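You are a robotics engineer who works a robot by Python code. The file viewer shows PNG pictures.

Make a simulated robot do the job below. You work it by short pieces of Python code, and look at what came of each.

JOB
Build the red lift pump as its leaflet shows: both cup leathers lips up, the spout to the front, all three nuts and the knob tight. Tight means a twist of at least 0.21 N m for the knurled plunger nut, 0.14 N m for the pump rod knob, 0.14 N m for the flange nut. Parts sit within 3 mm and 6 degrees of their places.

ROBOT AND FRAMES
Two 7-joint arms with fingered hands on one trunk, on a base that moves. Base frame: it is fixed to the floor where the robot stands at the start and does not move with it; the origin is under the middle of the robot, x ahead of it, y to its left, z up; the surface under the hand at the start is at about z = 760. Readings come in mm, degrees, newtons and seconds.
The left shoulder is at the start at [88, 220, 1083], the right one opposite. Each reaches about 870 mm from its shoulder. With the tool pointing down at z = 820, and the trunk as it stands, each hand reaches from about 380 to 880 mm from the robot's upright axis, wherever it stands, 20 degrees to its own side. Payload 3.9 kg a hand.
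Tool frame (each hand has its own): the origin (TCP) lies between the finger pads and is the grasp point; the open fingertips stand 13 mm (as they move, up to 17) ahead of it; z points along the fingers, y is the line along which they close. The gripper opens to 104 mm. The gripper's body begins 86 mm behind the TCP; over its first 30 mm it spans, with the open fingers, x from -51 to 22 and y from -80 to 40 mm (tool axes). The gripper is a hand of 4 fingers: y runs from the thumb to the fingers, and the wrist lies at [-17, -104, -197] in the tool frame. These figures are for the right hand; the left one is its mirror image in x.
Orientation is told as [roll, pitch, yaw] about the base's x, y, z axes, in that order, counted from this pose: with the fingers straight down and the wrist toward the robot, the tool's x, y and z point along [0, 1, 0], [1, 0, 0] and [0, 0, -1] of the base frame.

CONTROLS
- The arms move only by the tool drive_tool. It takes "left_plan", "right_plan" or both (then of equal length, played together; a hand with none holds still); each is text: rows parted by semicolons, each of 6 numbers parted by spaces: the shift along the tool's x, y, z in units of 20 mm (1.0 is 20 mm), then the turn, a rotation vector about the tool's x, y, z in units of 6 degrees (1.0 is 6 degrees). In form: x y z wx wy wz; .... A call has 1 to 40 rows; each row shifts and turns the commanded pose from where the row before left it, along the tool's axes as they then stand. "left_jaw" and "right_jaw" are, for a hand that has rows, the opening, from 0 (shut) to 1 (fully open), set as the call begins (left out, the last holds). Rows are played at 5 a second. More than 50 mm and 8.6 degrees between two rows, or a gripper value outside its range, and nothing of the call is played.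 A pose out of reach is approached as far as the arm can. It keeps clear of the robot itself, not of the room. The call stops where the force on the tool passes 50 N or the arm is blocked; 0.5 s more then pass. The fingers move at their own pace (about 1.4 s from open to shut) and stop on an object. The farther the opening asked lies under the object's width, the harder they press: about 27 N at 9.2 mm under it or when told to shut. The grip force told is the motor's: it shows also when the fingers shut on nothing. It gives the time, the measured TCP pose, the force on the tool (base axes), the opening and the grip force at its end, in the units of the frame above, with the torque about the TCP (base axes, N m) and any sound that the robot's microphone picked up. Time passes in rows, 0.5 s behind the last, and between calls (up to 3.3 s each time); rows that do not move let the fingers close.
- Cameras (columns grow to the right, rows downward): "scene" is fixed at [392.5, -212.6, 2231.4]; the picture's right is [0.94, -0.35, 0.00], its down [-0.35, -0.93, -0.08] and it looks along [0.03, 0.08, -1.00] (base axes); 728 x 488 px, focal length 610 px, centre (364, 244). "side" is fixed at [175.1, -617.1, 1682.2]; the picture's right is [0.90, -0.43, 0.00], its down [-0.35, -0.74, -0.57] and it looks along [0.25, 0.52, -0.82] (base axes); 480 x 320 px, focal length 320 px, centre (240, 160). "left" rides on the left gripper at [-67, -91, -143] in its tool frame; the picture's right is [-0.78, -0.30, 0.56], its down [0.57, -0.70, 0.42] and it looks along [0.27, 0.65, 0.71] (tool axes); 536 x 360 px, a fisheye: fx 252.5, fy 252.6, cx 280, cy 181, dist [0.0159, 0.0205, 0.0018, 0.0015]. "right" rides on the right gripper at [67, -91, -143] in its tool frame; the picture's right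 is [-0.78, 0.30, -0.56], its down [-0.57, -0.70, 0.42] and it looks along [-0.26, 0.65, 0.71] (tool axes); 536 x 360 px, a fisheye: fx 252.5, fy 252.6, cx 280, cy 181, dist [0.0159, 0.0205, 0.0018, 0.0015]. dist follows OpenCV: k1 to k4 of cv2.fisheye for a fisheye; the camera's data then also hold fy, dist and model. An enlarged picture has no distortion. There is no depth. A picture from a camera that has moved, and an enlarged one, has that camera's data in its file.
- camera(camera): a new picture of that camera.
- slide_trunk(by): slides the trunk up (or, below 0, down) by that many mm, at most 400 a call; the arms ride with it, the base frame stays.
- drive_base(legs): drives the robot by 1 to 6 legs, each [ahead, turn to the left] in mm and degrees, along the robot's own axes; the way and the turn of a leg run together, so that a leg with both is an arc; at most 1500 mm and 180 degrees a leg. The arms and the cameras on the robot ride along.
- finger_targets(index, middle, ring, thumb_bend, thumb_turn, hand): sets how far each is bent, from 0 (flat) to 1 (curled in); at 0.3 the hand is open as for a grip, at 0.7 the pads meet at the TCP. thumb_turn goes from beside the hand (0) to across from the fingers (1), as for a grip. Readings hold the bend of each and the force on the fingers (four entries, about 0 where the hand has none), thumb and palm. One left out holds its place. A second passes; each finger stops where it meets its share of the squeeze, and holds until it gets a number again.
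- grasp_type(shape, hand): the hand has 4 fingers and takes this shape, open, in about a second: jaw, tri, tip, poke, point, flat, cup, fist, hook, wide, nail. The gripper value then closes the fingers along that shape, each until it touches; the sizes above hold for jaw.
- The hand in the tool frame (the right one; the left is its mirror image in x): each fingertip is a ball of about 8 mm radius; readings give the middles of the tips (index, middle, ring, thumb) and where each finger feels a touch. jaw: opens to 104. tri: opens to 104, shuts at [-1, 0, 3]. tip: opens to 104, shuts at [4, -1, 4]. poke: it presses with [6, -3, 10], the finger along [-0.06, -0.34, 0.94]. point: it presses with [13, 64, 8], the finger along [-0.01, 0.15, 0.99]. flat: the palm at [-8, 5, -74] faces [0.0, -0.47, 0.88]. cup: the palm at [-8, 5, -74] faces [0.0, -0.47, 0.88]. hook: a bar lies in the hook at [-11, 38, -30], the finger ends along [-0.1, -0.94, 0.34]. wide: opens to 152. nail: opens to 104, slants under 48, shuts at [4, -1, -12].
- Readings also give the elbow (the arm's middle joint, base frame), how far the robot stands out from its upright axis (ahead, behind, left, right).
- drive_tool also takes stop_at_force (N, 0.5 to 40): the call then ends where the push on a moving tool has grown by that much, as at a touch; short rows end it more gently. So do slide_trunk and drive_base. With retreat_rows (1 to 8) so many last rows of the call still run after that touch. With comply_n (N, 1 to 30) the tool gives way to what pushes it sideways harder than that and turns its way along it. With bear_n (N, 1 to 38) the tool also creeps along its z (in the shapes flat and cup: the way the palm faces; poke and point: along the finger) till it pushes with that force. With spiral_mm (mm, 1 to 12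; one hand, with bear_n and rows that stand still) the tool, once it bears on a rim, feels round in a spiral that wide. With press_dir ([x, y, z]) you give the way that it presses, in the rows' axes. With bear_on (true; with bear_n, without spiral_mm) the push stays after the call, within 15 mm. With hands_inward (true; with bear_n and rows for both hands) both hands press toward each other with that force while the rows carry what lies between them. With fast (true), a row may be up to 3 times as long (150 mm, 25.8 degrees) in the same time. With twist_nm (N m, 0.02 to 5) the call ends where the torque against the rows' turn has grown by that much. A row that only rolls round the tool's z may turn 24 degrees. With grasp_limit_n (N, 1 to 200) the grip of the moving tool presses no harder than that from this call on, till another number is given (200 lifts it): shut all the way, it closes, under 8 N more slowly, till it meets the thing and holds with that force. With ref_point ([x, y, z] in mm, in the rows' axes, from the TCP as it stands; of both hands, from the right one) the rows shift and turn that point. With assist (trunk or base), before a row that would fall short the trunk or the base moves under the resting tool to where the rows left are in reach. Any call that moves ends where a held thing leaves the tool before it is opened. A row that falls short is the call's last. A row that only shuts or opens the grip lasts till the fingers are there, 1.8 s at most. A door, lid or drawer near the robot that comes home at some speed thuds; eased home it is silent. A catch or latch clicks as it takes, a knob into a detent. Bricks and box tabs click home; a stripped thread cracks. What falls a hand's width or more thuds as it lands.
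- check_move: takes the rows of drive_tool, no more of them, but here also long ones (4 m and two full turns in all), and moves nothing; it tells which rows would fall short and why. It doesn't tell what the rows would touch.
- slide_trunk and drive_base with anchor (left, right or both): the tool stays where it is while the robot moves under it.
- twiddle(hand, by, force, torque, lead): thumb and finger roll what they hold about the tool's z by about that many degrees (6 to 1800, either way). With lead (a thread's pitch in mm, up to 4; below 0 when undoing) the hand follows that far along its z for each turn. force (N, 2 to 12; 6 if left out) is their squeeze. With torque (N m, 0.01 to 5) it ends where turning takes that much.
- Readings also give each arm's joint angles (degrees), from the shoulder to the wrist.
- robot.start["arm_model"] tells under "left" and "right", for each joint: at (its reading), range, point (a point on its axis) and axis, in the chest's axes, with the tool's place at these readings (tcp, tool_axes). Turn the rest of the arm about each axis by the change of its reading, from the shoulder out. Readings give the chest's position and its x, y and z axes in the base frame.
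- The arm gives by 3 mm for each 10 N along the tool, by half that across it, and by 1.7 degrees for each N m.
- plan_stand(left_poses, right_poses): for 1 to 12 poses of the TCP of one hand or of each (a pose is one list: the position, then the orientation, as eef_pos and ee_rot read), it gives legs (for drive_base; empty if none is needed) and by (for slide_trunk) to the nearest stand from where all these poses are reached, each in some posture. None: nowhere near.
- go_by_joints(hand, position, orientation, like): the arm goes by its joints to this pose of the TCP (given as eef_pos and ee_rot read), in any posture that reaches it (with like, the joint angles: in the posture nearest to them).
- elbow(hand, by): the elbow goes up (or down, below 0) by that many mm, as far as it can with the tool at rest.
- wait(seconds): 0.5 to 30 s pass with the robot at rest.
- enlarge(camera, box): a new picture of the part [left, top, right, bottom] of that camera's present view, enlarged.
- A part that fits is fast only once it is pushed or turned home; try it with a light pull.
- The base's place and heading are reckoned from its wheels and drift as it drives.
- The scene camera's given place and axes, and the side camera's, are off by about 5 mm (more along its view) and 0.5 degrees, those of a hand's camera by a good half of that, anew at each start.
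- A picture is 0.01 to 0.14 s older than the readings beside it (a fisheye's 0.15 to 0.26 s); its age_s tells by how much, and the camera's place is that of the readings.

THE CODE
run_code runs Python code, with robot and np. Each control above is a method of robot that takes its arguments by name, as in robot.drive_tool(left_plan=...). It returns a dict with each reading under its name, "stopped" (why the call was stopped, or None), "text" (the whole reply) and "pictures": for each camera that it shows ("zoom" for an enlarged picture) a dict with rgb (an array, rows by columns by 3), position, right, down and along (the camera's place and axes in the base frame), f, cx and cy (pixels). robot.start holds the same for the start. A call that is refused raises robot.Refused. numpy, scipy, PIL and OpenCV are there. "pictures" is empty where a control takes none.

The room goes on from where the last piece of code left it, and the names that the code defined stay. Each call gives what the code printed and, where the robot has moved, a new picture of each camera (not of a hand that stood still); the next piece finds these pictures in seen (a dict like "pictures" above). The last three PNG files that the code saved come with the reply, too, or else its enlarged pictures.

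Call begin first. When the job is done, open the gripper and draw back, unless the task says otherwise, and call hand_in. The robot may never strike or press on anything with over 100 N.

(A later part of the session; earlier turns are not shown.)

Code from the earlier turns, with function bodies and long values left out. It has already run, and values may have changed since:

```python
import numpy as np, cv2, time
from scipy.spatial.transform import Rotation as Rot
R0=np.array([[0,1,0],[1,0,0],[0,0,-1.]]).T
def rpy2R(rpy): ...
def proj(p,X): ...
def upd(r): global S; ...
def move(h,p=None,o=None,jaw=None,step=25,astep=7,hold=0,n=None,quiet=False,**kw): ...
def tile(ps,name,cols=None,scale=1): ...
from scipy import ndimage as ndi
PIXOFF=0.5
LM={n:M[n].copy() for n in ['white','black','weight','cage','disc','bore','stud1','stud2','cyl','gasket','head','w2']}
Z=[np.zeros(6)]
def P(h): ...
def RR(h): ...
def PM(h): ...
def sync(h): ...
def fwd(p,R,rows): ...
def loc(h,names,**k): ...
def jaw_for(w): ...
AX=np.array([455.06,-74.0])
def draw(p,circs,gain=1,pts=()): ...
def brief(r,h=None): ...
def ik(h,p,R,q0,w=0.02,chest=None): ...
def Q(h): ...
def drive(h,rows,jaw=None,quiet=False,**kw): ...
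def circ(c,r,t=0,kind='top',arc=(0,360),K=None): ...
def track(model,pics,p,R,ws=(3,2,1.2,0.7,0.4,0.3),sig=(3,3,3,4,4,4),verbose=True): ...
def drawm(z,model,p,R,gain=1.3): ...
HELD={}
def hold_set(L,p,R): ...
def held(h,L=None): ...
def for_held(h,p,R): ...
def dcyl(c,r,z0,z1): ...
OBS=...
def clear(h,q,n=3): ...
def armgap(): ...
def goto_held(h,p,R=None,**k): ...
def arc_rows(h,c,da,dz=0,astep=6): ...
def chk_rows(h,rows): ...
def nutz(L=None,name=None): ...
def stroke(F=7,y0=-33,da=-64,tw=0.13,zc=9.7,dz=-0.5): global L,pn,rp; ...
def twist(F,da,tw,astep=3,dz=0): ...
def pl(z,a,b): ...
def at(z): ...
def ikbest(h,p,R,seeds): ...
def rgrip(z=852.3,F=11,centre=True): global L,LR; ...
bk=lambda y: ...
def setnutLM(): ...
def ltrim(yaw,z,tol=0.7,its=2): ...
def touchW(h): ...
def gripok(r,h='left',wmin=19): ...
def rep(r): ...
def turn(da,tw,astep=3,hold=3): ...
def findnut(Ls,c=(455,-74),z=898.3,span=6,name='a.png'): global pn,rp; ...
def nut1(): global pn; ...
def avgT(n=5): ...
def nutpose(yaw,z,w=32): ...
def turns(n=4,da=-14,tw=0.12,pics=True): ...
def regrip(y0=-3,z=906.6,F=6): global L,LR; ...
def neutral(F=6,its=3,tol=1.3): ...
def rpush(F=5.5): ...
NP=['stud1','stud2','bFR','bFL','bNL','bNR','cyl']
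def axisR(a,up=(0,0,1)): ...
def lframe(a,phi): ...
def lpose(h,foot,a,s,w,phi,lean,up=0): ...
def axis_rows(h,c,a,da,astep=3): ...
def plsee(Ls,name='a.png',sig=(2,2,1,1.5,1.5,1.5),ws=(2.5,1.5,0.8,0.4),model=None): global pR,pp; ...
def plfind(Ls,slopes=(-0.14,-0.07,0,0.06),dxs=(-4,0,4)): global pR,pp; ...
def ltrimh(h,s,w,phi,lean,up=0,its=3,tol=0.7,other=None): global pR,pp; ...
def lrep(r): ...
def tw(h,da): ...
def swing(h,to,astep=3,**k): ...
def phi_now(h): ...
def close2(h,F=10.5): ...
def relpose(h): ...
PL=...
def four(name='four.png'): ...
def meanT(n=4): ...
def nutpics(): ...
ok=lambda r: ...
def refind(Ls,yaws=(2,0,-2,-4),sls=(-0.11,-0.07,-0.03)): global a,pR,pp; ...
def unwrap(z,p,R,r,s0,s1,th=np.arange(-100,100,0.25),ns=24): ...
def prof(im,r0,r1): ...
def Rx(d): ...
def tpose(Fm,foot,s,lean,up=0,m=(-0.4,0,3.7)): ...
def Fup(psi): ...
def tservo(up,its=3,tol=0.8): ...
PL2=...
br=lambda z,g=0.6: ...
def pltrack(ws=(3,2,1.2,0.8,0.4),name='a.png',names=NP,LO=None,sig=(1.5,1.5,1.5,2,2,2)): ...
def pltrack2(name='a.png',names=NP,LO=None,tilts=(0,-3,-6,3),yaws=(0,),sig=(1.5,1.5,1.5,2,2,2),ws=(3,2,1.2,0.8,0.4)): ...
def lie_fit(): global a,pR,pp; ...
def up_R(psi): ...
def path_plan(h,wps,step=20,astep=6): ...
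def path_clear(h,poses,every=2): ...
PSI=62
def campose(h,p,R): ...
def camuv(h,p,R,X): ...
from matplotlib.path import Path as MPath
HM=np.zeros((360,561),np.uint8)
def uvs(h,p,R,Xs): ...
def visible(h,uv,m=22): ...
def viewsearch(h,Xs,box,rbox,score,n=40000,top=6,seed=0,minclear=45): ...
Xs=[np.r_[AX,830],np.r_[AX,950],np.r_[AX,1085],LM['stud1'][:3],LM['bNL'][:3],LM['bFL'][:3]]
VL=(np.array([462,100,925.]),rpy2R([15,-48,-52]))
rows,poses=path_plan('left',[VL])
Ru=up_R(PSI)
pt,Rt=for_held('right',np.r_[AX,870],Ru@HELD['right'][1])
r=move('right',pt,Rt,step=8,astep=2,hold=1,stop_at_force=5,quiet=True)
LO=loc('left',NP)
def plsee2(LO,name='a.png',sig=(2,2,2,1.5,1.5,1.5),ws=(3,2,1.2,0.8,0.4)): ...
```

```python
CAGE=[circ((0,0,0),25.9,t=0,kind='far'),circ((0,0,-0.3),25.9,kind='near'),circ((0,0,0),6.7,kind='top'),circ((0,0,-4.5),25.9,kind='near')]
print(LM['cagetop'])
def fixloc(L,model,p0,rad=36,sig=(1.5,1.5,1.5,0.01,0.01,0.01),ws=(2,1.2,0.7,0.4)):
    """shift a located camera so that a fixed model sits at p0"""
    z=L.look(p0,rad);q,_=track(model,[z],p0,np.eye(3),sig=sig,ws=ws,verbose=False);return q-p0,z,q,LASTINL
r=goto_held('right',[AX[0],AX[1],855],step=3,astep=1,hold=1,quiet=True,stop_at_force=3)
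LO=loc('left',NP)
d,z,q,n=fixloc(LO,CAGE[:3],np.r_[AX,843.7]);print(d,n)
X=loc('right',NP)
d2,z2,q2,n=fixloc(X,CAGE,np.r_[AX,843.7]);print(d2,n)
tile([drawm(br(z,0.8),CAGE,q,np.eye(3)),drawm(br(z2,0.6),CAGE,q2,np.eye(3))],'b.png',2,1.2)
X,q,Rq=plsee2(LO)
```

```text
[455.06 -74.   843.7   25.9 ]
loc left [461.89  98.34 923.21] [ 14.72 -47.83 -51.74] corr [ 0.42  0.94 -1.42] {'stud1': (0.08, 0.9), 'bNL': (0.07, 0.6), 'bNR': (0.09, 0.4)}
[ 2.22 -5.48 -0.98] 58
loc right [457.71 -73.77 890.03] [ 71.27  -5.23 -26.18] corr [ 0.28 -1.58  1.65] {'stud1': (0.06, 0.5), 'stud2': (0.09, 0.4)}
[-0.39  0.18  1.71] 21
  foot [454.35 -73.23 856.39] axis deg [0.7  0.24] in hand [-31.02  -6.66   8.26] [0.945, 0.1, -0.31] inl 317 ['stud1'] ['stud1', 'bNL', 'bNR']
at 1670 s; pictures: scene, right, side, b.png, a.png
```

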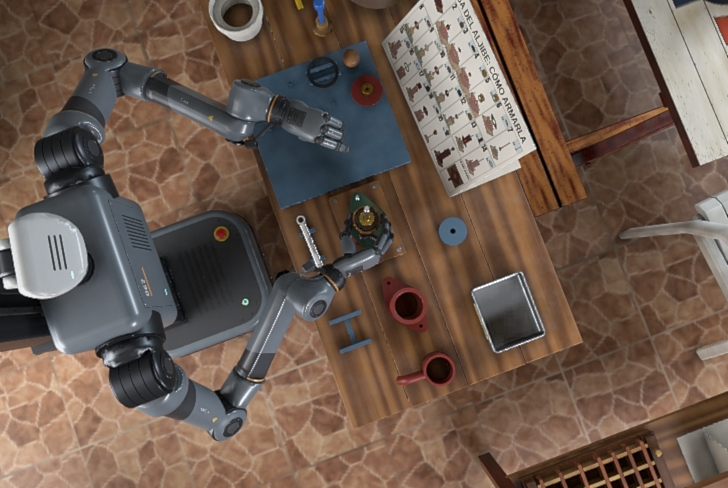

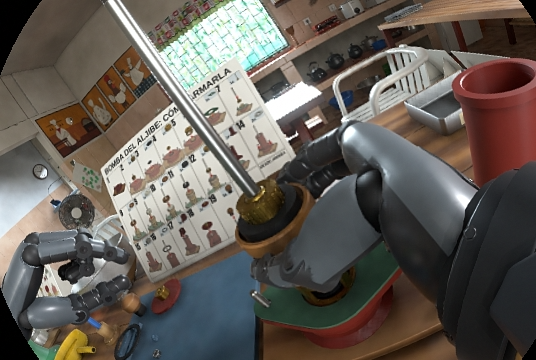

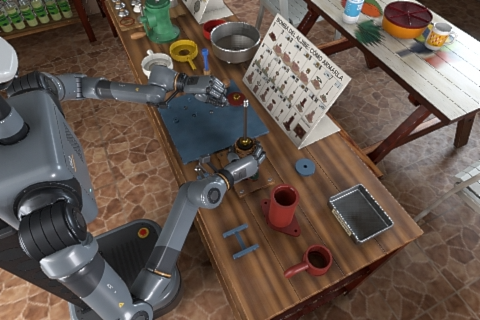

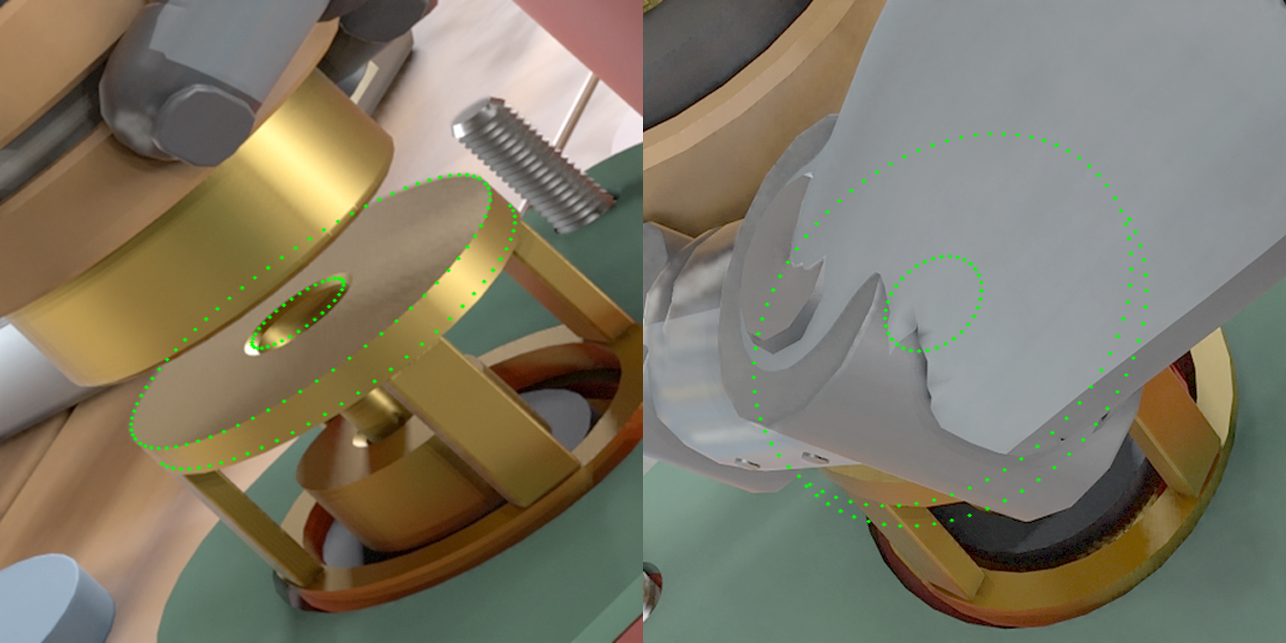

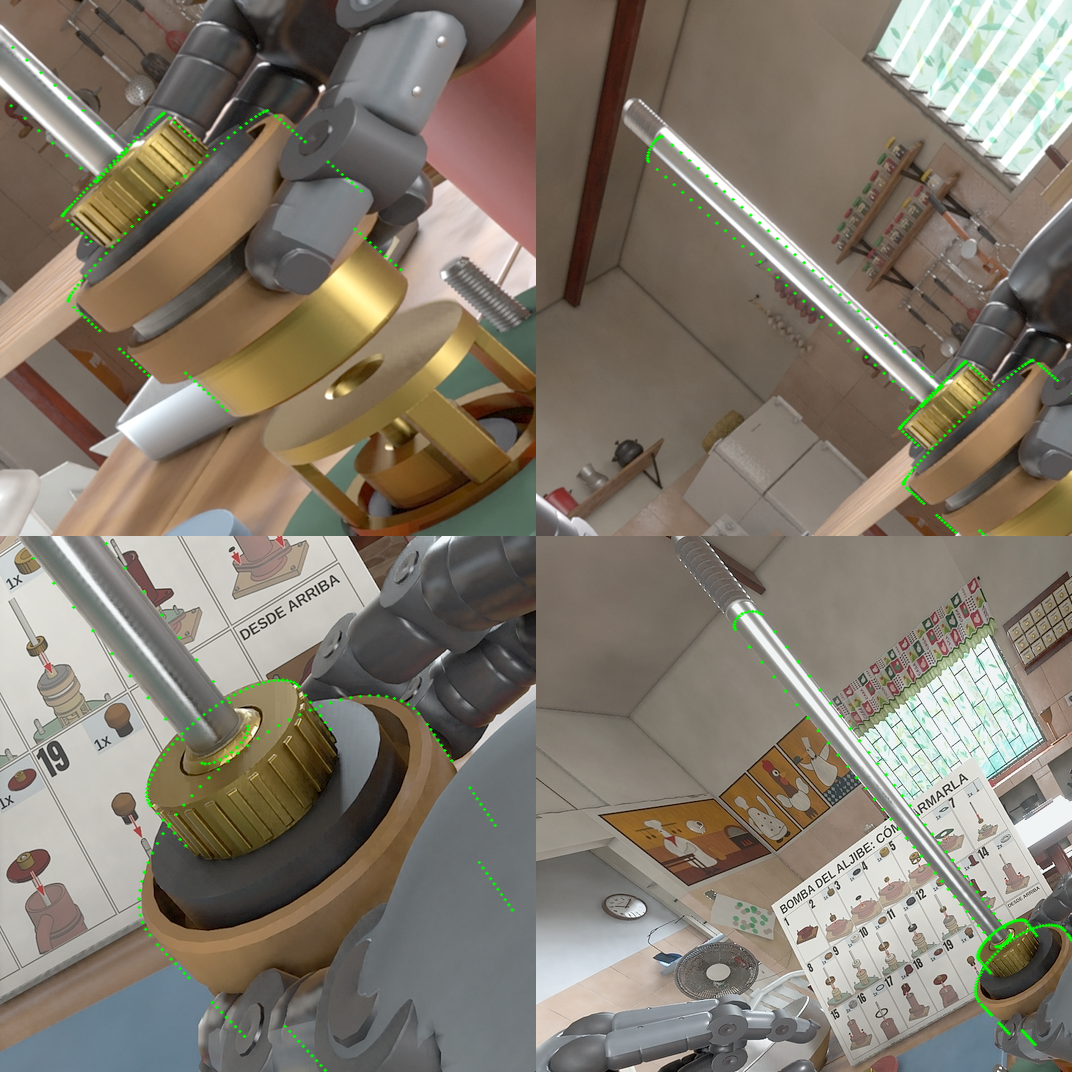

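```python
def lateral(z,cx,zc0,zc1,r,w=3.0,K=14):
    """sideways place of a vertical cylinder's two outlines, as seen in picture z: (middle, radius) relative to cx"""
    o=np.array(z['position']);v=np.r_[np.array(cx[:2])-o[:2],0];D=np.linalg.norm(v);v/=D;t=np.array([-v[1],v[0],0]);im=np.sqrt(np.asarray(z['rgb']).astype(np.float32));out=[]
    for sg in(1,-1):
        s=np.arange(-w,w,0.03);zz=np.linspace(zc0,zc1,K);k=r/D
        X=np.r_[cx[:2],0]-v*r*k+t*sg*(r*np.sqrt(1-k*k))+s[None,:,None]*t+zz[:,None,None]*np.array([0,0,1.])
        uv=(proj(z,X.reshape(-1,3))-PIXOFF).reshape(K,-1,2).astype(np.float32);I=cv2.remap(im,uv[...,0],uv[...,1],cv2.INTER_LINEAR)
        g=np.linalg.norm(ndi.gaussian_filter1d(I,2.5,axis=1,order=1,mode='nearest'),axis=2);g=np.median(g,0);out.append((s[g.argmax()],g.max()/0.03))
    return (out[0][0]+out[1][0])/2,r+(out[0][0]-out[1][0])/2,t[:2],np.round([out[0][1],out[1][1]],1)
def relview(LO,zf):
    z=LO.look(np.r_[AX,zf+8],52);z2=LO.look(np.r_[AX,990],95)
    res={}
    for n,zz,a0,a1,r in(('cage',z,839.8,843,25.9),('body',z,zf+2,zf+14,24),('cup2',z,zf+39,zf+48,30.4),('rodlo',z2,zf+80,zf+100,5),('rodhi',z2,zf+190,zf+210,5)):
        res[n]=lateral(zz,AX,a0,a1,r,w=3.5 if r>5 else 4);print('  ',n,'%.2f r %.2f'%res[n][:2],res[n][2],res[n][3])
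    return res,z
r1,z1=relview(LO,856)
res=viewsearch('left',Xs[:4],([480,20,850],[640,200,1000]),([-110,-60,-110],[30,40,20]),lambda p,o,c,d:abs(d[0]-230)+abs(c[2]-930)*0.5+0.2*np.abs(o).sum()+0.8*abs(c[0]-560),n=30000)
```

```text
cage -1.31 r 25.63 [0.81 0.59] [ 3.5 25.1]
   body 0.14 r 23.93 [0.81 0.59] [5.3 8.6]
   cup2 -0.86 r 30.52 [0.81 0.59] [14.7  3.1]
   rodlo -0.57 r 5.16 [0.81 0.59] [18.  14.2]
   rodhi -0.91 r 4.58 [0.81 0.59] [15.9 11. ]
5288
136 [556.  23. 899.] [-90.   5. -32.] cam [559. 189. 975.] [[304, 308], [397, 267], [500, 202], [292, 336]] [ 56.  13.   7.  40.  95. -85.  10.] [(53, 'palm', 'leaflet')]
141 [542.  25. 885.] [-74. -23. -36.] cam [511. 194. 946.] [[352, 290], [408, 196], [455, 86], [352, 314]] [ 55.  12.  11.  41.  97. -87. -22.] [(55, 'wrist', 'table')]
147 [514.  43. 860.] [-67.  -3. -47.] cam [526. 185. 974.] [[340, 220], [407, 141], [477, 40], [336, 249]] [ 60.  15.   0.  38.  90. -96. -11.] [(76, 'palm', 'table')]
152 [571.  38. 919.] [-54. -59. -16.] cam [434. 157. 911.] [[481, 302], [464, 164], [418, 41], [472, 326]] [ 46.  44. -59.  75.  28.  38.  63.] [(56, 'wrist', 'table')]
155 [580.  43. 924.] [ -2. -52. -87.] cam [508. 210. 941.] [[441, 208], [385, 119], [313, 32], [459, 217]] [ 64.  15.  13.  36.  94. -91. -78.] [(91, 'wrist', 'leaflet')]
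156 [569.  31. 905.] [-58. -35. -41.] cam [512. 194. 962.] [[399, 289], [426, 184], [437, 60], [405, 314]] [ 60.  13.  11.  37.  95. -85. -38.] [(76, 'palm', 'leaflet')]
at 1670 s; pictures: 6108_zoom.png, 6109_zoom.png
```

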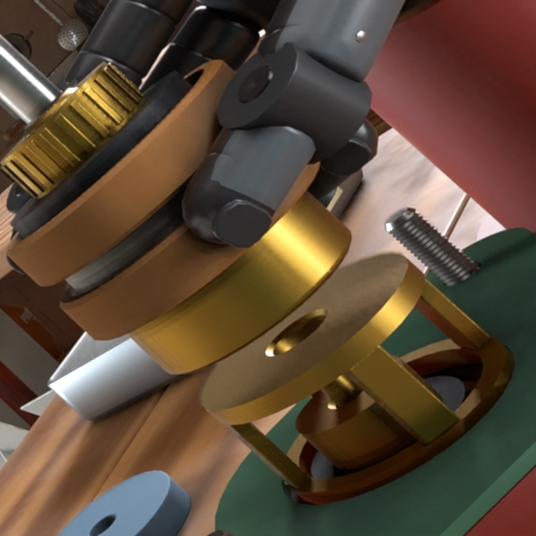

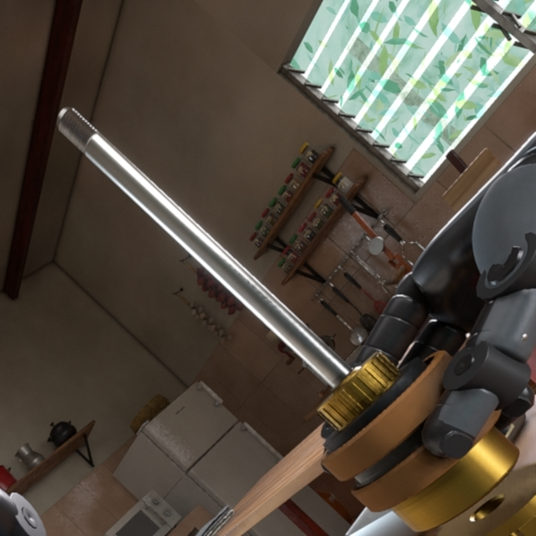

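```python
V1=(P('left'),RR('left'))
rows=arc_rows('left',AX,-40,0,5);c=chk_rows('left',rows);print(c[:80])
OBS['rod']=dcyl(AX,32,845,1110)
poses=[fwd(P('left'),RR('left'),rows[:i+1]) for i in range(len(rows))];path_clear('left',poses,3);OBS.pop('rod')
if c.startswith('every'):
    r=drive('left',rows+Z,quiet=True,stop_at_force=8) if False else drive('left',rows+Z,quiet=True)
    print(Q('left'),clear('left',Q('left')),armgap())
    LO=loc('left',NP);r2,z2=relview(LO,856)
    for n in r1:
        A=np.array([r1[n][2],r2[n][2]]);print(n,np.linalg.solve(A,[r1[n][0],r2[n][0]]))
    tile([draw(br(z2,0.8),[],1)],'a.png',1,1.2)
brief(upd(robot.wait(seconds=0.5)),'right')
```

```text
every row is in reach
left fingertips at the last pose, as now bent (base frame)
0 [ 19.  61. -32. 122.  36.  -9.  16.] 0.0 [(140, 'neck', 'table'), (142, 'cam', 'table')]
3 [ 56.  72. -74. 102.  32.  23.  36.] 0.0 [(122, 'wrist', 'bottle'), (132, 'neck', 'bottle')]
6 [ 72.  57. -90.  72.  23.  49.  51.] 0.0 [(100, 'wrist', 'bottle'), (110, 'neck', 'bottle')]
7 [ 75.  50. -94.  60.  22.  58.  54.] 0.0 [(107, 'wrist', 'bottle'), (115, 'fore', 'bottle')]
[ 77.3  49.6 -98.7  60.6  26.7  59.2  51.5] [(108, 'wrist', 'bottle'), (117, 'fore', 'bottle'), (118, 'neck', 'bottle')] [(241, 'palm', 'palm'), (274, 'palm', 'neck')]
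loc left [570.45  53.15 927.37] [ 15.02 -48.12 -92.03] corr [-0.86 -0.42  0.97] {'stud1': (0.1, 0.5)}
   cage 0.85 r 24.82 [ 1.   -0.07] [2.5 4.1]
   body 0.25 r 23.94 [ 1.   -0.07] [4.3 7.2]
   cup2 -0.35 r 30.40 [ 1.   -0.07] [24.8  9.1]
   rodlo -0.76 r 4.22 [ 1.   -0.07] [12.2 16. ]
   rodhi -1.75 r 4.46 [ 1.   -0.07] [12.2 12.9]
cage [ 0.65 -3.11]
body [ 0.24 -0.09]
cup2 [-0.41 -0.9 ]
rodlo [-0.76  0.08]
rodhi [-1.7   0.79]
R pos [458.  -72.1 889.4] rot [ 71.3  -5.2 -26.1] F [-0.27 -0.51 -5.93] T [ 0.03  0.   -0.01] w 53.3 gf 20.9 t 1673.1
   touch [None, [-10.5, 27.6, 4.4], [-25.9, 3.8, -19.7], [0.1, -31.5, 1.5]] ff [0.0, 14.2, 4.4, 0.0, 22.6]
  extra {'stops so far': '1, the hardest at 61 N'}
at 1673 s; pictures: scene, left, side, a.png
```

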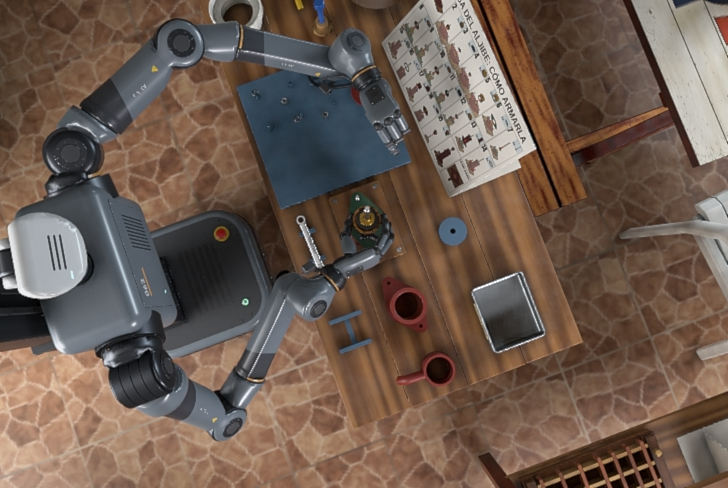

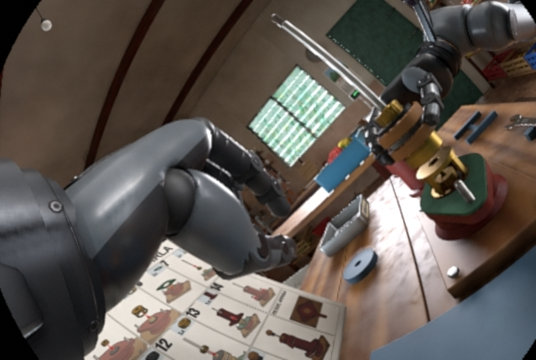

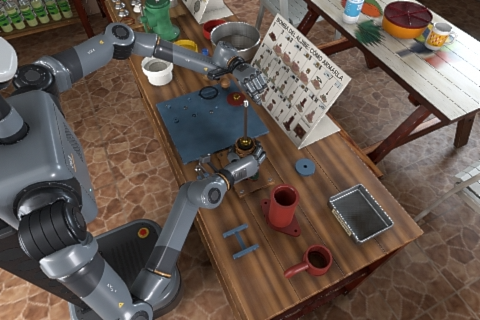

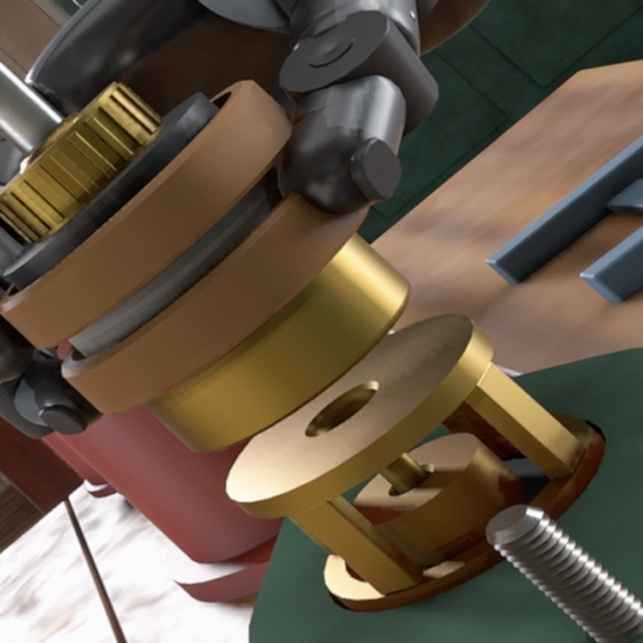

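```python
CG=[circ((0,0,0),25.4,kind='top'),circ((0,0,0),6.9,kind='top')]
for rr in (25.0,25.4,25.9):
    CG=[circ((0,0,0),rr,kind='top'),circ((0,0,0),7.0,kind='top')]
    qc,_=track(CG,[z1,z2],np.r_[AX,843.7],np.eye(3),sig=(2,2,1.5,0.01,0.01,0.01),ws=(2,1.2,0.7,0.4),verbose=False);print(rr,qc,LASTINL)
PLb=[m for m in PL if m['kind']=='cyl'][:4]+[circ((0,0,1.0),24,kind='near')]
qb,Rb=track(PLb,[z1,z2],np.r_[AX,856],np.eye(3),sig=(2,2,2,0.3,0.3,0.01),ws=(2,1.2,0.7,0.4),verbose=False);print(qb,Rb[:2,2]*57.3,LASTINL)
tile([drawm(drawm_in,PLb,qb,Rb) for drawm_in in [dict(z,rgb=drawm(z,CG,qc,np.eye(3))) for z in (z1,z2)]],'a.png',2,1.3)
```

```text
25.0 [453.27 -73.53 844.63] 75
25.4 [454.44 -75.58 843.93] 88
25.9 [456.17 -77.99 843.04] 81
[455.35 -74.15 855.17] [-0.11 -0.34] 109
at 1673 s; pictures: a.png
```

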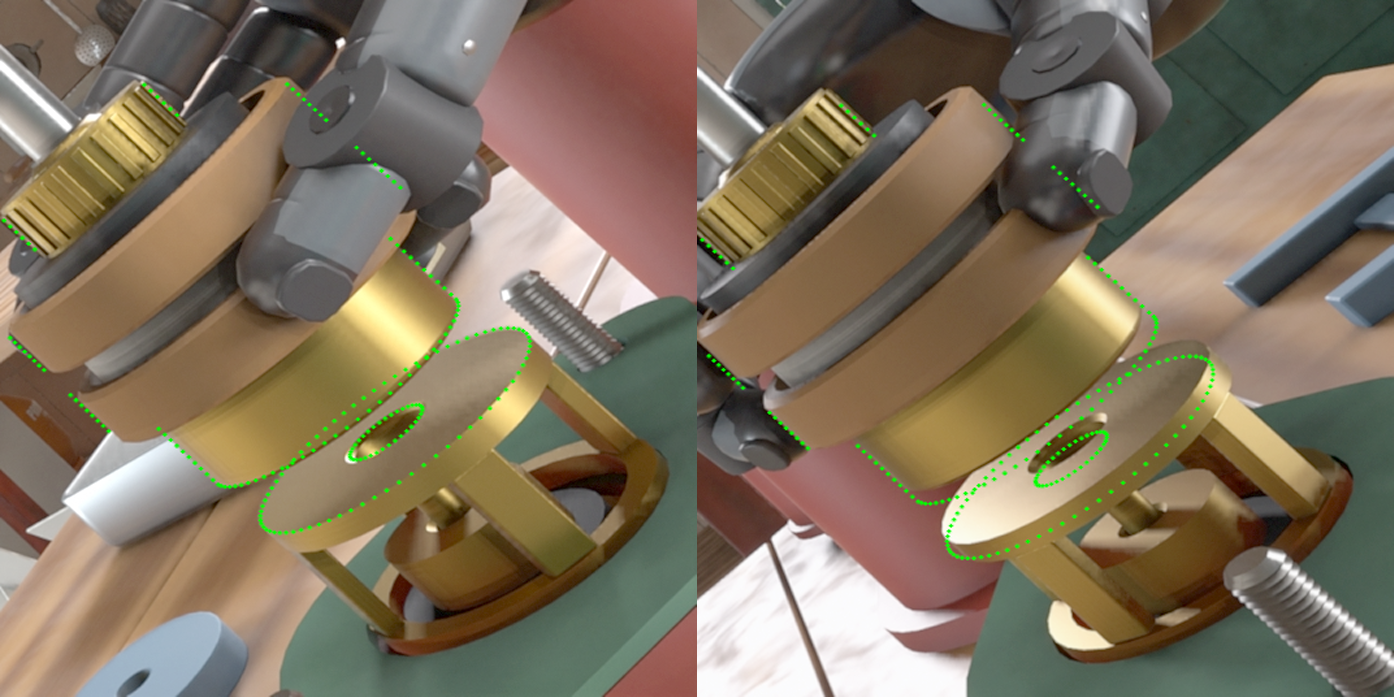

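```python
CG=[circ((0,0,0),25.4,kind='top'),circ((0,0,0),7.0,kind='top')]
def relfit(z,zf,show=False):
    o=np.array(z['position']);v=AX-o[:2];v/=np.linalg.norm(v);t=np.array([-v[1],v[0]]);best=None
    for dz in(-2,0,2,4):
        qc,_=track(CG,[z],np.r_[AX,843.7+dz],np.eye(3),sig=(1.5,1.5,3,0.01,0.01,0.01),ws=(2,1.2,0.7,0.4),verbose=False)
        if best is None or LASTINL>best[0]: best=(LASTINL,qc)
    n,qc=best
    qb,Rb=track(PLb[:1]+PLb[4:],[z],qc+[0,0,zf-843.7],np.eye(3),sig=(1.5,1.5,2,0.01,0.01,0.01),ws=(2.5,1.2,0.7,0.4),verbose=False)
    print('  cage',qc,n,'body',qb,LASTINL,'lateral %.2f'%((qb-qc)[:2]@t),t,'gap %.1f'%(qb-qc)[2])
    return (qb-qc)[:2]@t,t,drawm(dict(z,rgb=drawm(z,CG,qc,np.eye(3))),PLb,qb,Rb)
o1=relfit(z1,855.2);o2=relfit(z2,855.2)
dxy=np.linalg.solve(np.array([o1[1],o2[1]]),[o1[0],o2[0]]);print(dxy)
tile([o1[2],o2[2]],'a.png',2,1.3)
```

```text
cage [453.62 -74.52 844.36] 69 body [455.65 -74.65 854.6 ] 34 lateral 1.57 [0.81 0.59] gap 10.2
  cage [455.4  -70.65 848.11] 83 body [455.22 -74.9  857.9 ] 42 lateral 0.10 [ 1.   -0.07] gap 9.8
[0.25 2.32]
at 1673 s; pictures: a.png
```

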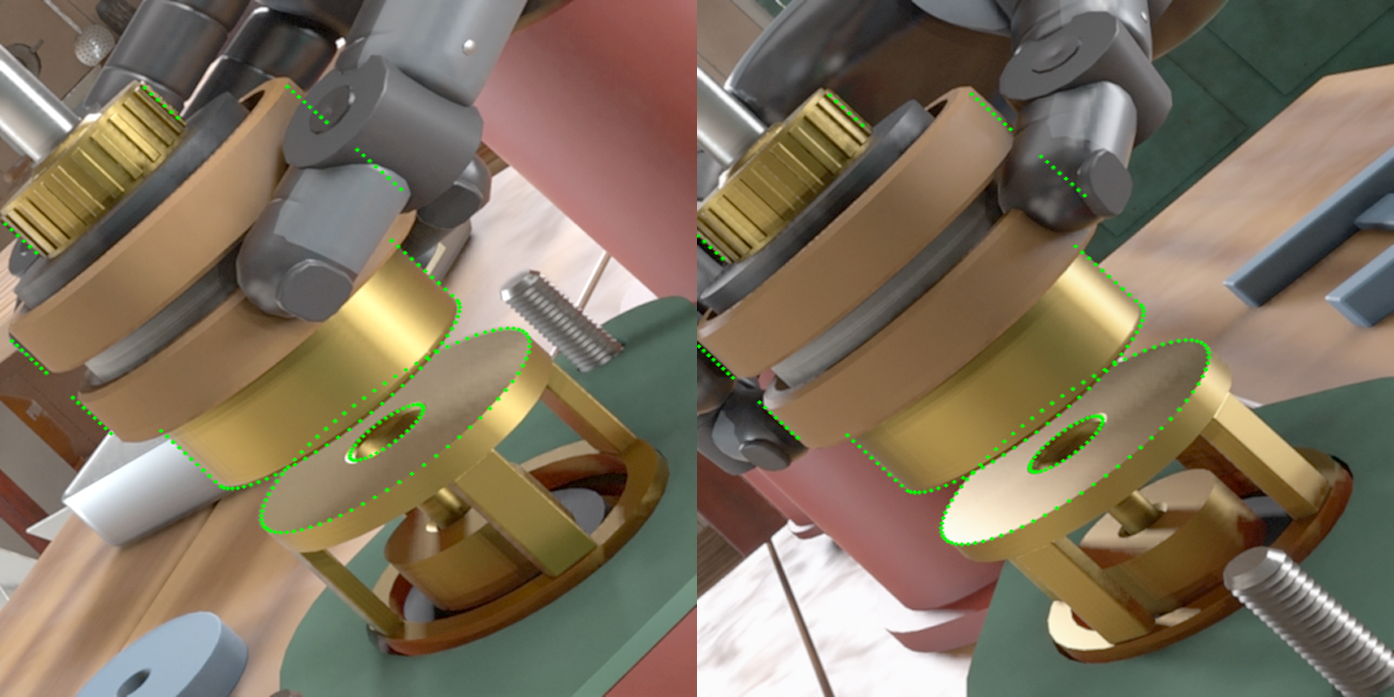

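```python
r=move('right',P('right')+[-0.2,-2.3,-1.5],step=1.2,hold=1,quiet=True,stop_at_force=3)
LO=loc('left',NP,verbose=False);z2=LO.look(np.r_[AX,860],52);o2=relfit(z2,852.5)
sync('left');r=drive('left',arc_rows('left',AX,50,0,5)+Z,quiet=True);print(Q('left'),clear('left',Q('left')),armgap())
LO=loc('left',NP);z1=LO.look(np.r_[AX,860],52);o1=relfit(z1,852.5)
dxy=np.linalg.solve(np.array([o1[1],o2[1]]),[o1[0],o2[0]]);print(dxy)
tile([o1[2],o2[2]],'a.png',2,1.1)
```

```text
cage [455.65 -68.86 846.19] 82 body [455.62 -75.8  854.71] 44 lateral 0.43 [ 1.   -0.07] gap 8.5
[  1.2  34.  -22.9 134.    9.3 -32.5  13.3] [(141, 'neck', 'table'), (143, 'cam', 'table'), (145, 'fore', 'table')] [(209, 'palm', 'cam'), (217, 'palm', 'neck')]
loc left [433.73  96.65 923.42] [ 15.19 -47.92 -42.29] corr [ 1.49 -0.67 -0.73] {'stud1': (0.11, 0.9), 'stud2': (0.11, 0.6), 'bNL': (0.1, 0.6)}
  cage [451.9  -73.47 845.04] 70 body [455.55 -77.21 854.45] 44 lateral -0.14 [0.7  0.72] gap 9.4
[ 0.39 -0.58]
at 1678 s; pictures: scene, right, left, side, a.png
```

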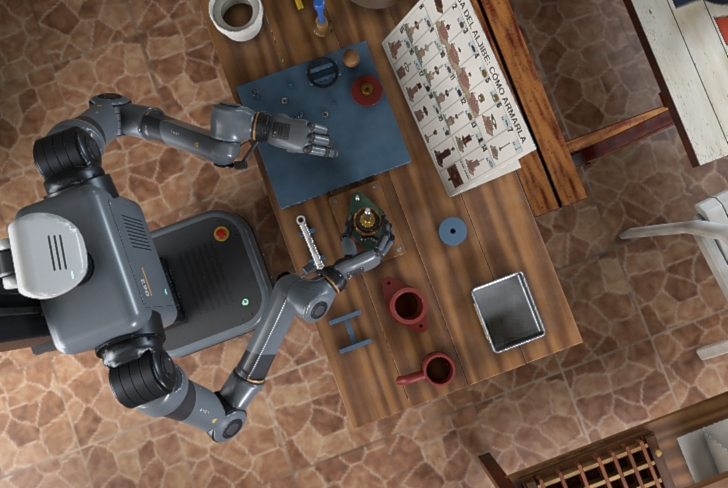

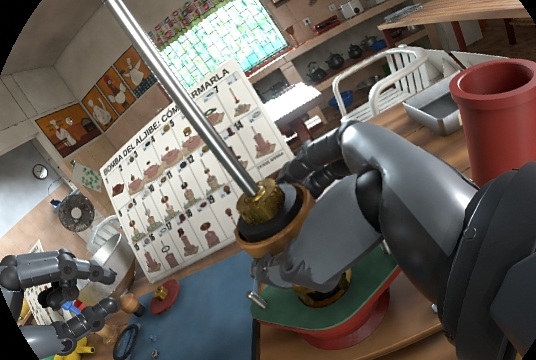

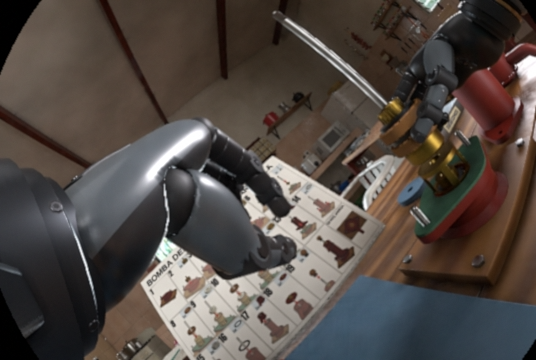

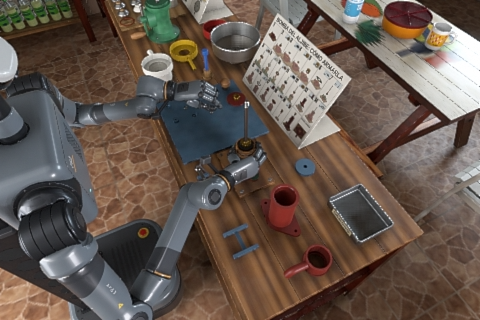

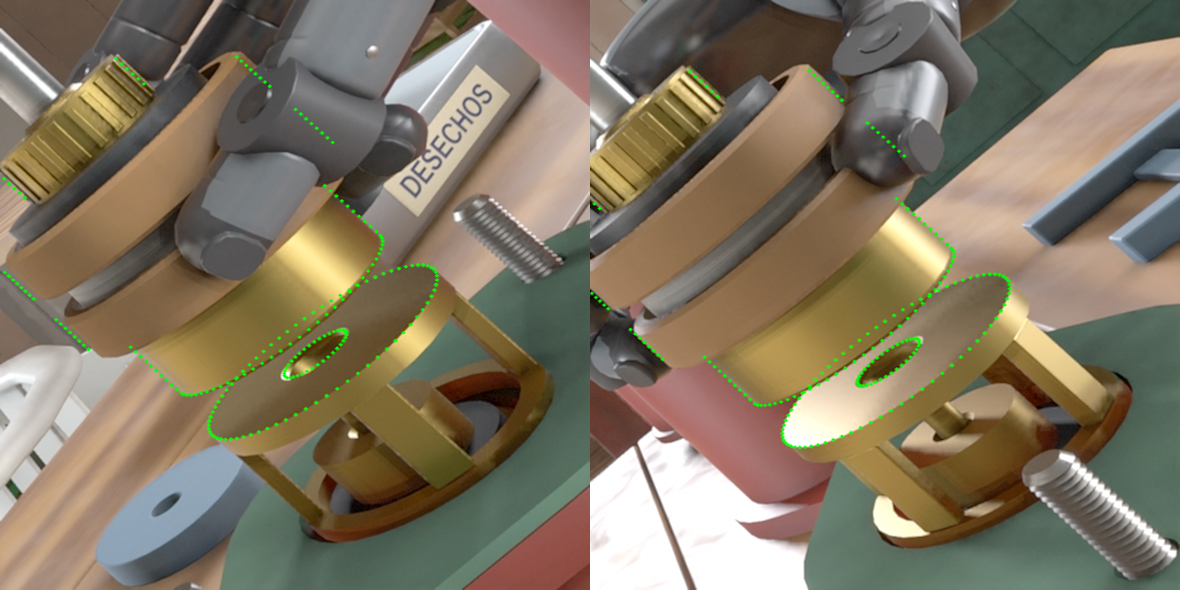

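```python
z_0=PM('right')[2]
r=move('right',P('right')+[-0.2,0.3,-6],step=1,hold=1,quiet=True,stop_at_force=3);brief(r,'right')
LO=loc('left',NP,verbose=False);z1=LO.look(np.r_[AX,856],52);o1=relfit(z1,847)
if not r['stopped']:
    r=move('right',P('right')+[0,0,-6],step=0.7,hold=1,quiet=True,stop_at_force=3.5);brief(r,'right')
r=upd(robot.wait(seconds=1));brief(r,'right');print(z_0-PM('right')[2])
LO=loc('left',NP,verbose=False);z1=LO.look(np.r_[AX,856],52);o2=relfit(z1,844)
tile([o1[2],draw(br(z1,0.8),[],1)],'a.png',2,1.1)
```

```text
R pos [458.4 -75.6 882.5] rot [ 71.3  -5.2 -26.1] F [ 0.4 -0.4 -5.7] T [-0.01 -0.05  0.04] w 53.3 gf 20.3 t 1679.8
   touch [None, [-11.3, 28.5, 4.0], [-26.0, 5.3, -20.3], [-0.2, -30.8, 1.2]] ff [0.0, 14.2, 4.3, 0.0, 22.6]
  extra {'stops so far': '1, the hardest at 61 N'}
  cage [451.11 -72.78 845.46] 54 body [454.07 -75.33 849.79] 41 lateral 0.22 [0.69 0.72] gap 4.3
R pos [457.  -75.7 876.9] rot [ 71.2  -5.2 -26.1] F [ 1.1  0.3 -3.5] T [-0.06  0.02 -0.03] w 52.5 gf 19.5 t 1682.7
   touch [None, [-11.0, 27.9, 3.4], [-26.0, 7.1, -18.4], [0.0, -31.5, 2.6]] ff [0.1, 12.1, 7.2, 0.0, 20.1]
  STOPPED: stopped in row 9 (right hand): the force on the tool changed by as much as was asked; the commanded pose now l
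  extra {'stops so far': '1, the hardest at 61 N'}
R pos [457.  -75.7 876.9] rot [ 71.2  -5.2 -26.1] F [ 1.1  0.3 -3.5] T [-0.06  0.02 -0.03] w 52.5 gf 19.5 t 1682.7
   touch [None, [-11.0, 27.9, 3.4], [-26.0, 7.1, -18.4], [0.0, -31.5, 2.6]] ff [0.1, 12.1, 7.2, 0.0, 20.1]
  STOPPED: stopped in row 9 (right hand): the force on the tool changed by as much as was asked; the commanded pose now l
  extra {'stops so far': '1, the hardest at 61 N'}
R pos [456.9 -75.9 876.9] rot [ 71.2  -5.2 -26.1] F [-0.42 -0.23 -3.09] T [-0.06  0.07  0.  ] w 52.5 gf 19.4 t 1683.7
   touch [None, [-10.8, 28.3, 3.0], [-25.8, 6.8, -19.3], [0.0, -31.0, 1.8]] ff [0.0, 12.1, 7.6, 0.0, 20.1]
  extra {'stops so far': '1, the hardest at 61 N'}
11.600000000000023
  cage [451.5  -73.15 845.35] 50 body [453.99 -75.28 845.5 ] 39 lateral 0.20 [0.69 0.72] gap 0.1
at 1684 s; pictures: scene, right, side, a.png
```

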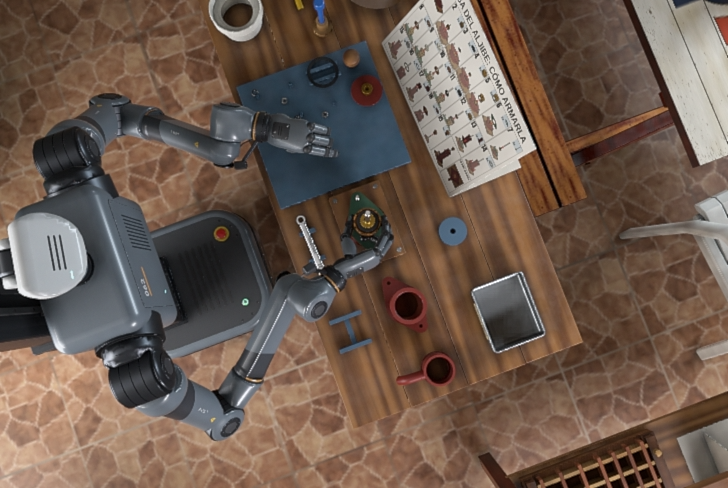

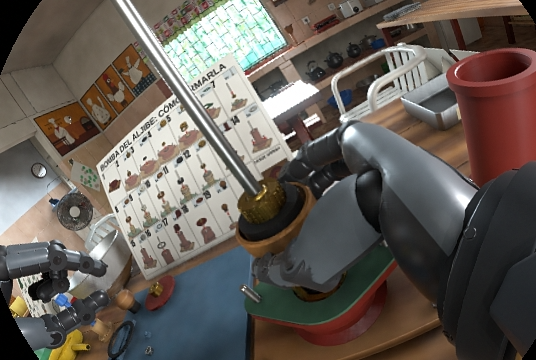

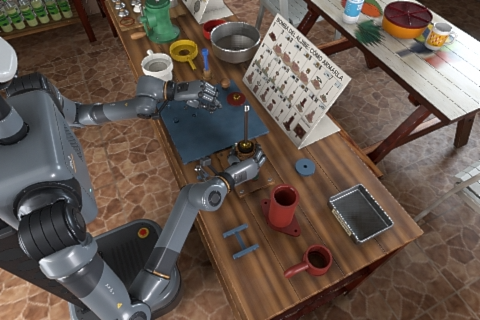

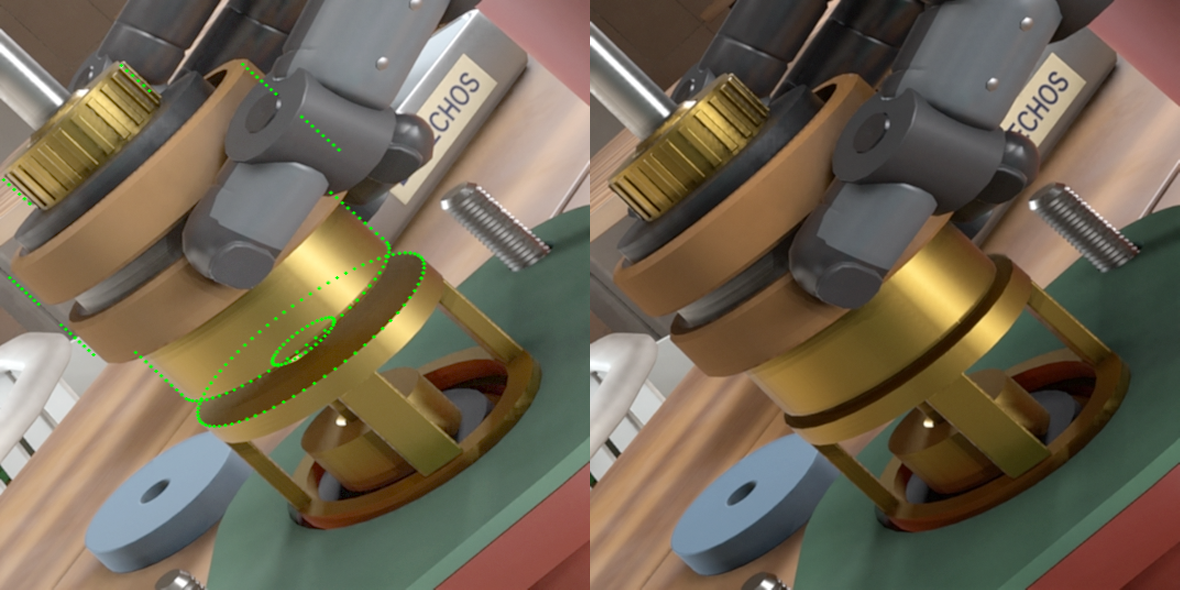

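```python
r=upd(robot.finger_targets(ring=0.97,hand='right'));brief(r,'right')
r=upd(robot.wait(seconds=0.6))
if r['right_contact_force'][2]<-2.0:
    r=move('right',P('right')+[0,0,-1.6],step=0.5,hold=1,quiet=True,stop_at_force=2.5);brief(r,'right')
LO=loc('left',NP,verbose=False);z1=LO.look(np.r_[AX,856],52);o2=relfit(z1,844)
r=drive('right',Z*4,jaw=jaw_for(54),quiet=True);brief(r,'right')
r=drive('right',Z*5,jaw=jaw_for(80),quiet=True);brief(r,'right')
LO=loc('left',NP,verbose=False);z2=LO.look(np.r_[AX,856],52);o2=relfit(z2,844);relview(LO,844.5)
tile([draw(br(z1,0.8),[],1),draw(br(z2,0.8),[],1)],'a.png',2,1.1)
```

```text
R pos [457.  -75.7 877.1] rot [ 71.1  -5.2 -26.3] F [ 0.08  0.5  -4.12] T [ 0.01 -0.01  0.  ] w 52.0 gf 17.2 t 1685.2
   touch [None, [-11.1, 28.1, 3.7], None, [-1.2, -30.4, 1.4]] ff [0.0, 11.9, 0.0, 0.0, 22.4]
  extra {'stops so far': '1, the hardest at 61 N'}
R pos [457.7 -74.5 876.4] rot [ 71.1  -5.2 -26.1] F [ 0.7  1.1 -2.2] T [-0.02  0.01  0.04] w 51.5 gf 15.7 t 1687.4
   touch [None, [-11.2, 27.2, 2.8], None, [-1.3, -31.5, 2.2]] ff [0.1, 10.3, 0.2, 0.0, 20.6]
  STOPPED: stopped in row 5 (right hand): the force on the tool changed by as much as was asked; the commanded pose now l
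  extra {'stops so far': '1, the hardest at 61 N'}
R pos [457.7 -74.5 876.4] rot [ 71.1  -5.2 -26.1] F [ 0.7  1.1 -2.2] T [-0.02  0.01  0.04] w 51.5 gf 15.7 t 1687.4
   touch [None, [-11.2, 27.2, 2.8], None, [-1.3, -31.5, 2.2]] ff [0.1, 10.3, 0.2, 0.0, 20.6]
  STOPPED: stopped in row 5 (right hand): the force on the tool changed by as much as was asked; the commanded pose now l
  extra {'stops so far': '1, the hardest at 61 N'}
  cage [450.75 -72.9  845.78] 41 body [452.65 -75.92 844.9 ] 40 lateral -0.86 [0.69 0.72] gap -0.9
R pos [457.6 -74.8 876.5] rot [ 71.2  -5.1 -26.2] F [-0.53  0.54 -0.49] T [0.01 0.   0.  ] w 54.3 gf 0.5 t 1690.3
   touch [None, [-11.2, 28.2, 2.3], None, [0.7, -29.5, 2.9]] ff [0.1, 0.7, 0.1, 0.1, 2.2]
  extra {'stops so far': '1, the hardest at 61 N'}
R pos [458.2 -75.  876. ] rot [ 71.2  -5.1 -26.2] F [-0.43  0.12  0.1 ] T [ 0.03  0.02 -0.01] w 81.4 gf 0.1 t 1692.3
  extra {'stops so far': '1, the hardest at 61 N'}
  cage [452.44 -73.71 844.96] 56 body [455.23 -77.4  843.5 ] 45 lateral -0.71 [0.7  0.72] gap -1.5
   cage -1.55 r 25.66 [0.7  0.72] [ 5.2 16.4]
   body -2.29 r 23.78 [0.7  0.72] [8.2 3. ]
   cup2 -2.50 r 30.68 [0.7  0.72] [ 4.9 16.9]
   rodlo -2.37 r 5.07 [0.7  0.72] [16.6 16.7]
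   rodhi -2.32 r 5.12 [0.7  0.72] [20.1 18.3]
at 1693 s; pictures: scene, right, side, a.png
```

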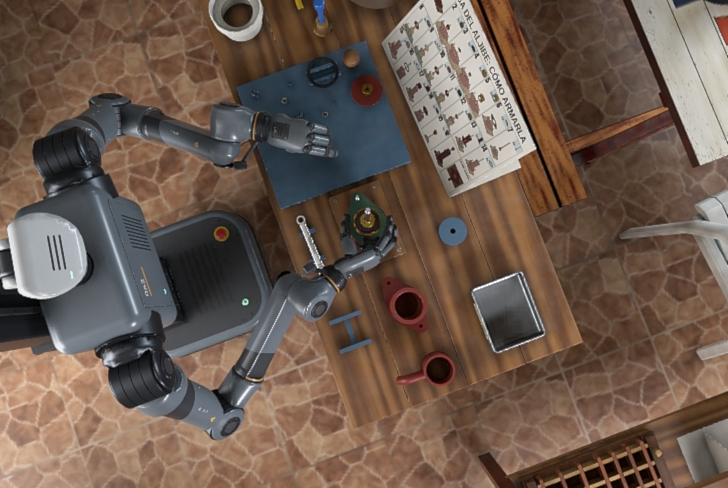

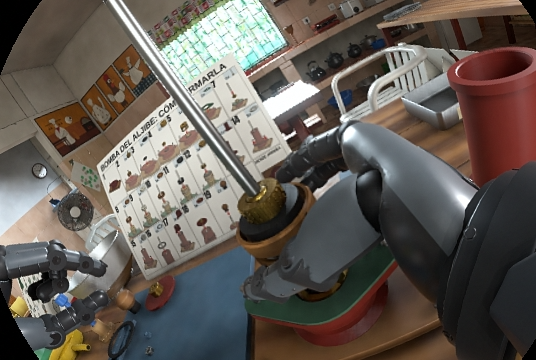

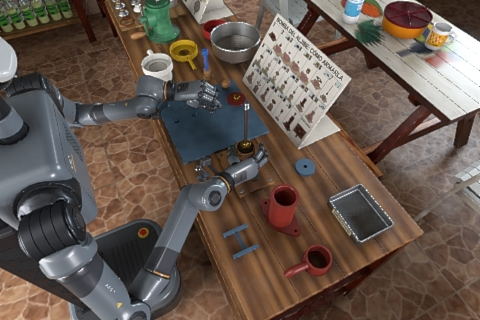

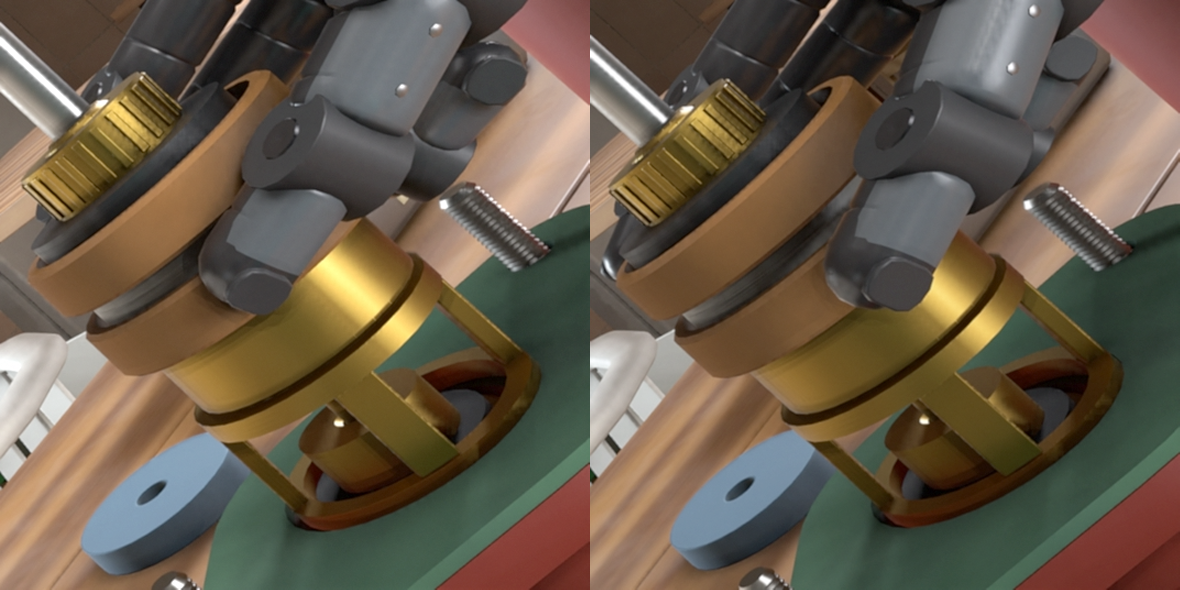

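```python
sync('right')
r=drive('right',Z*3,jaw=1.0,quiet=True)
d=-RR('right')[:,2]*48+[-4,0,12]
r=move('right',P('right')+d,step=5,quiet=True,stop_at_force=2.5);print(clear('right',Q('right')))
if not r['stopped']:
    r=move('right',P('right')+[-25,-30,70],step=12,quiet=True,hold=1)
OBS['rod']=dcyl(AX,32,845,1080)
print(Q('right'),clear('right',Q('right')));brief(r,'right')
four()
```

```text
[(33, 'palm', 'cyl'), (72, 'palm', 's2'), (85, 'palm', 'flange')]
[ -4.9  52.8 -13.3 140.7  14.1 -36.3 111.3] [(77, 'palm', 'cyl'), (107, 'palm', 'rod'), (137, 'neck', 'cyl')]
R pos [ 407.4 -146.3  973.1] rot [ 71.1  -5.3 -26.2] F [-0.3  0.8  0. ] T [ 0.04 -0.03 -0.01] w 95.7 gf 0.1 t 1703.3
  extra {'stops so far': '1, the hardest at 61 N'}
at 1705 s; pictures: scene, right, side, four.png
```

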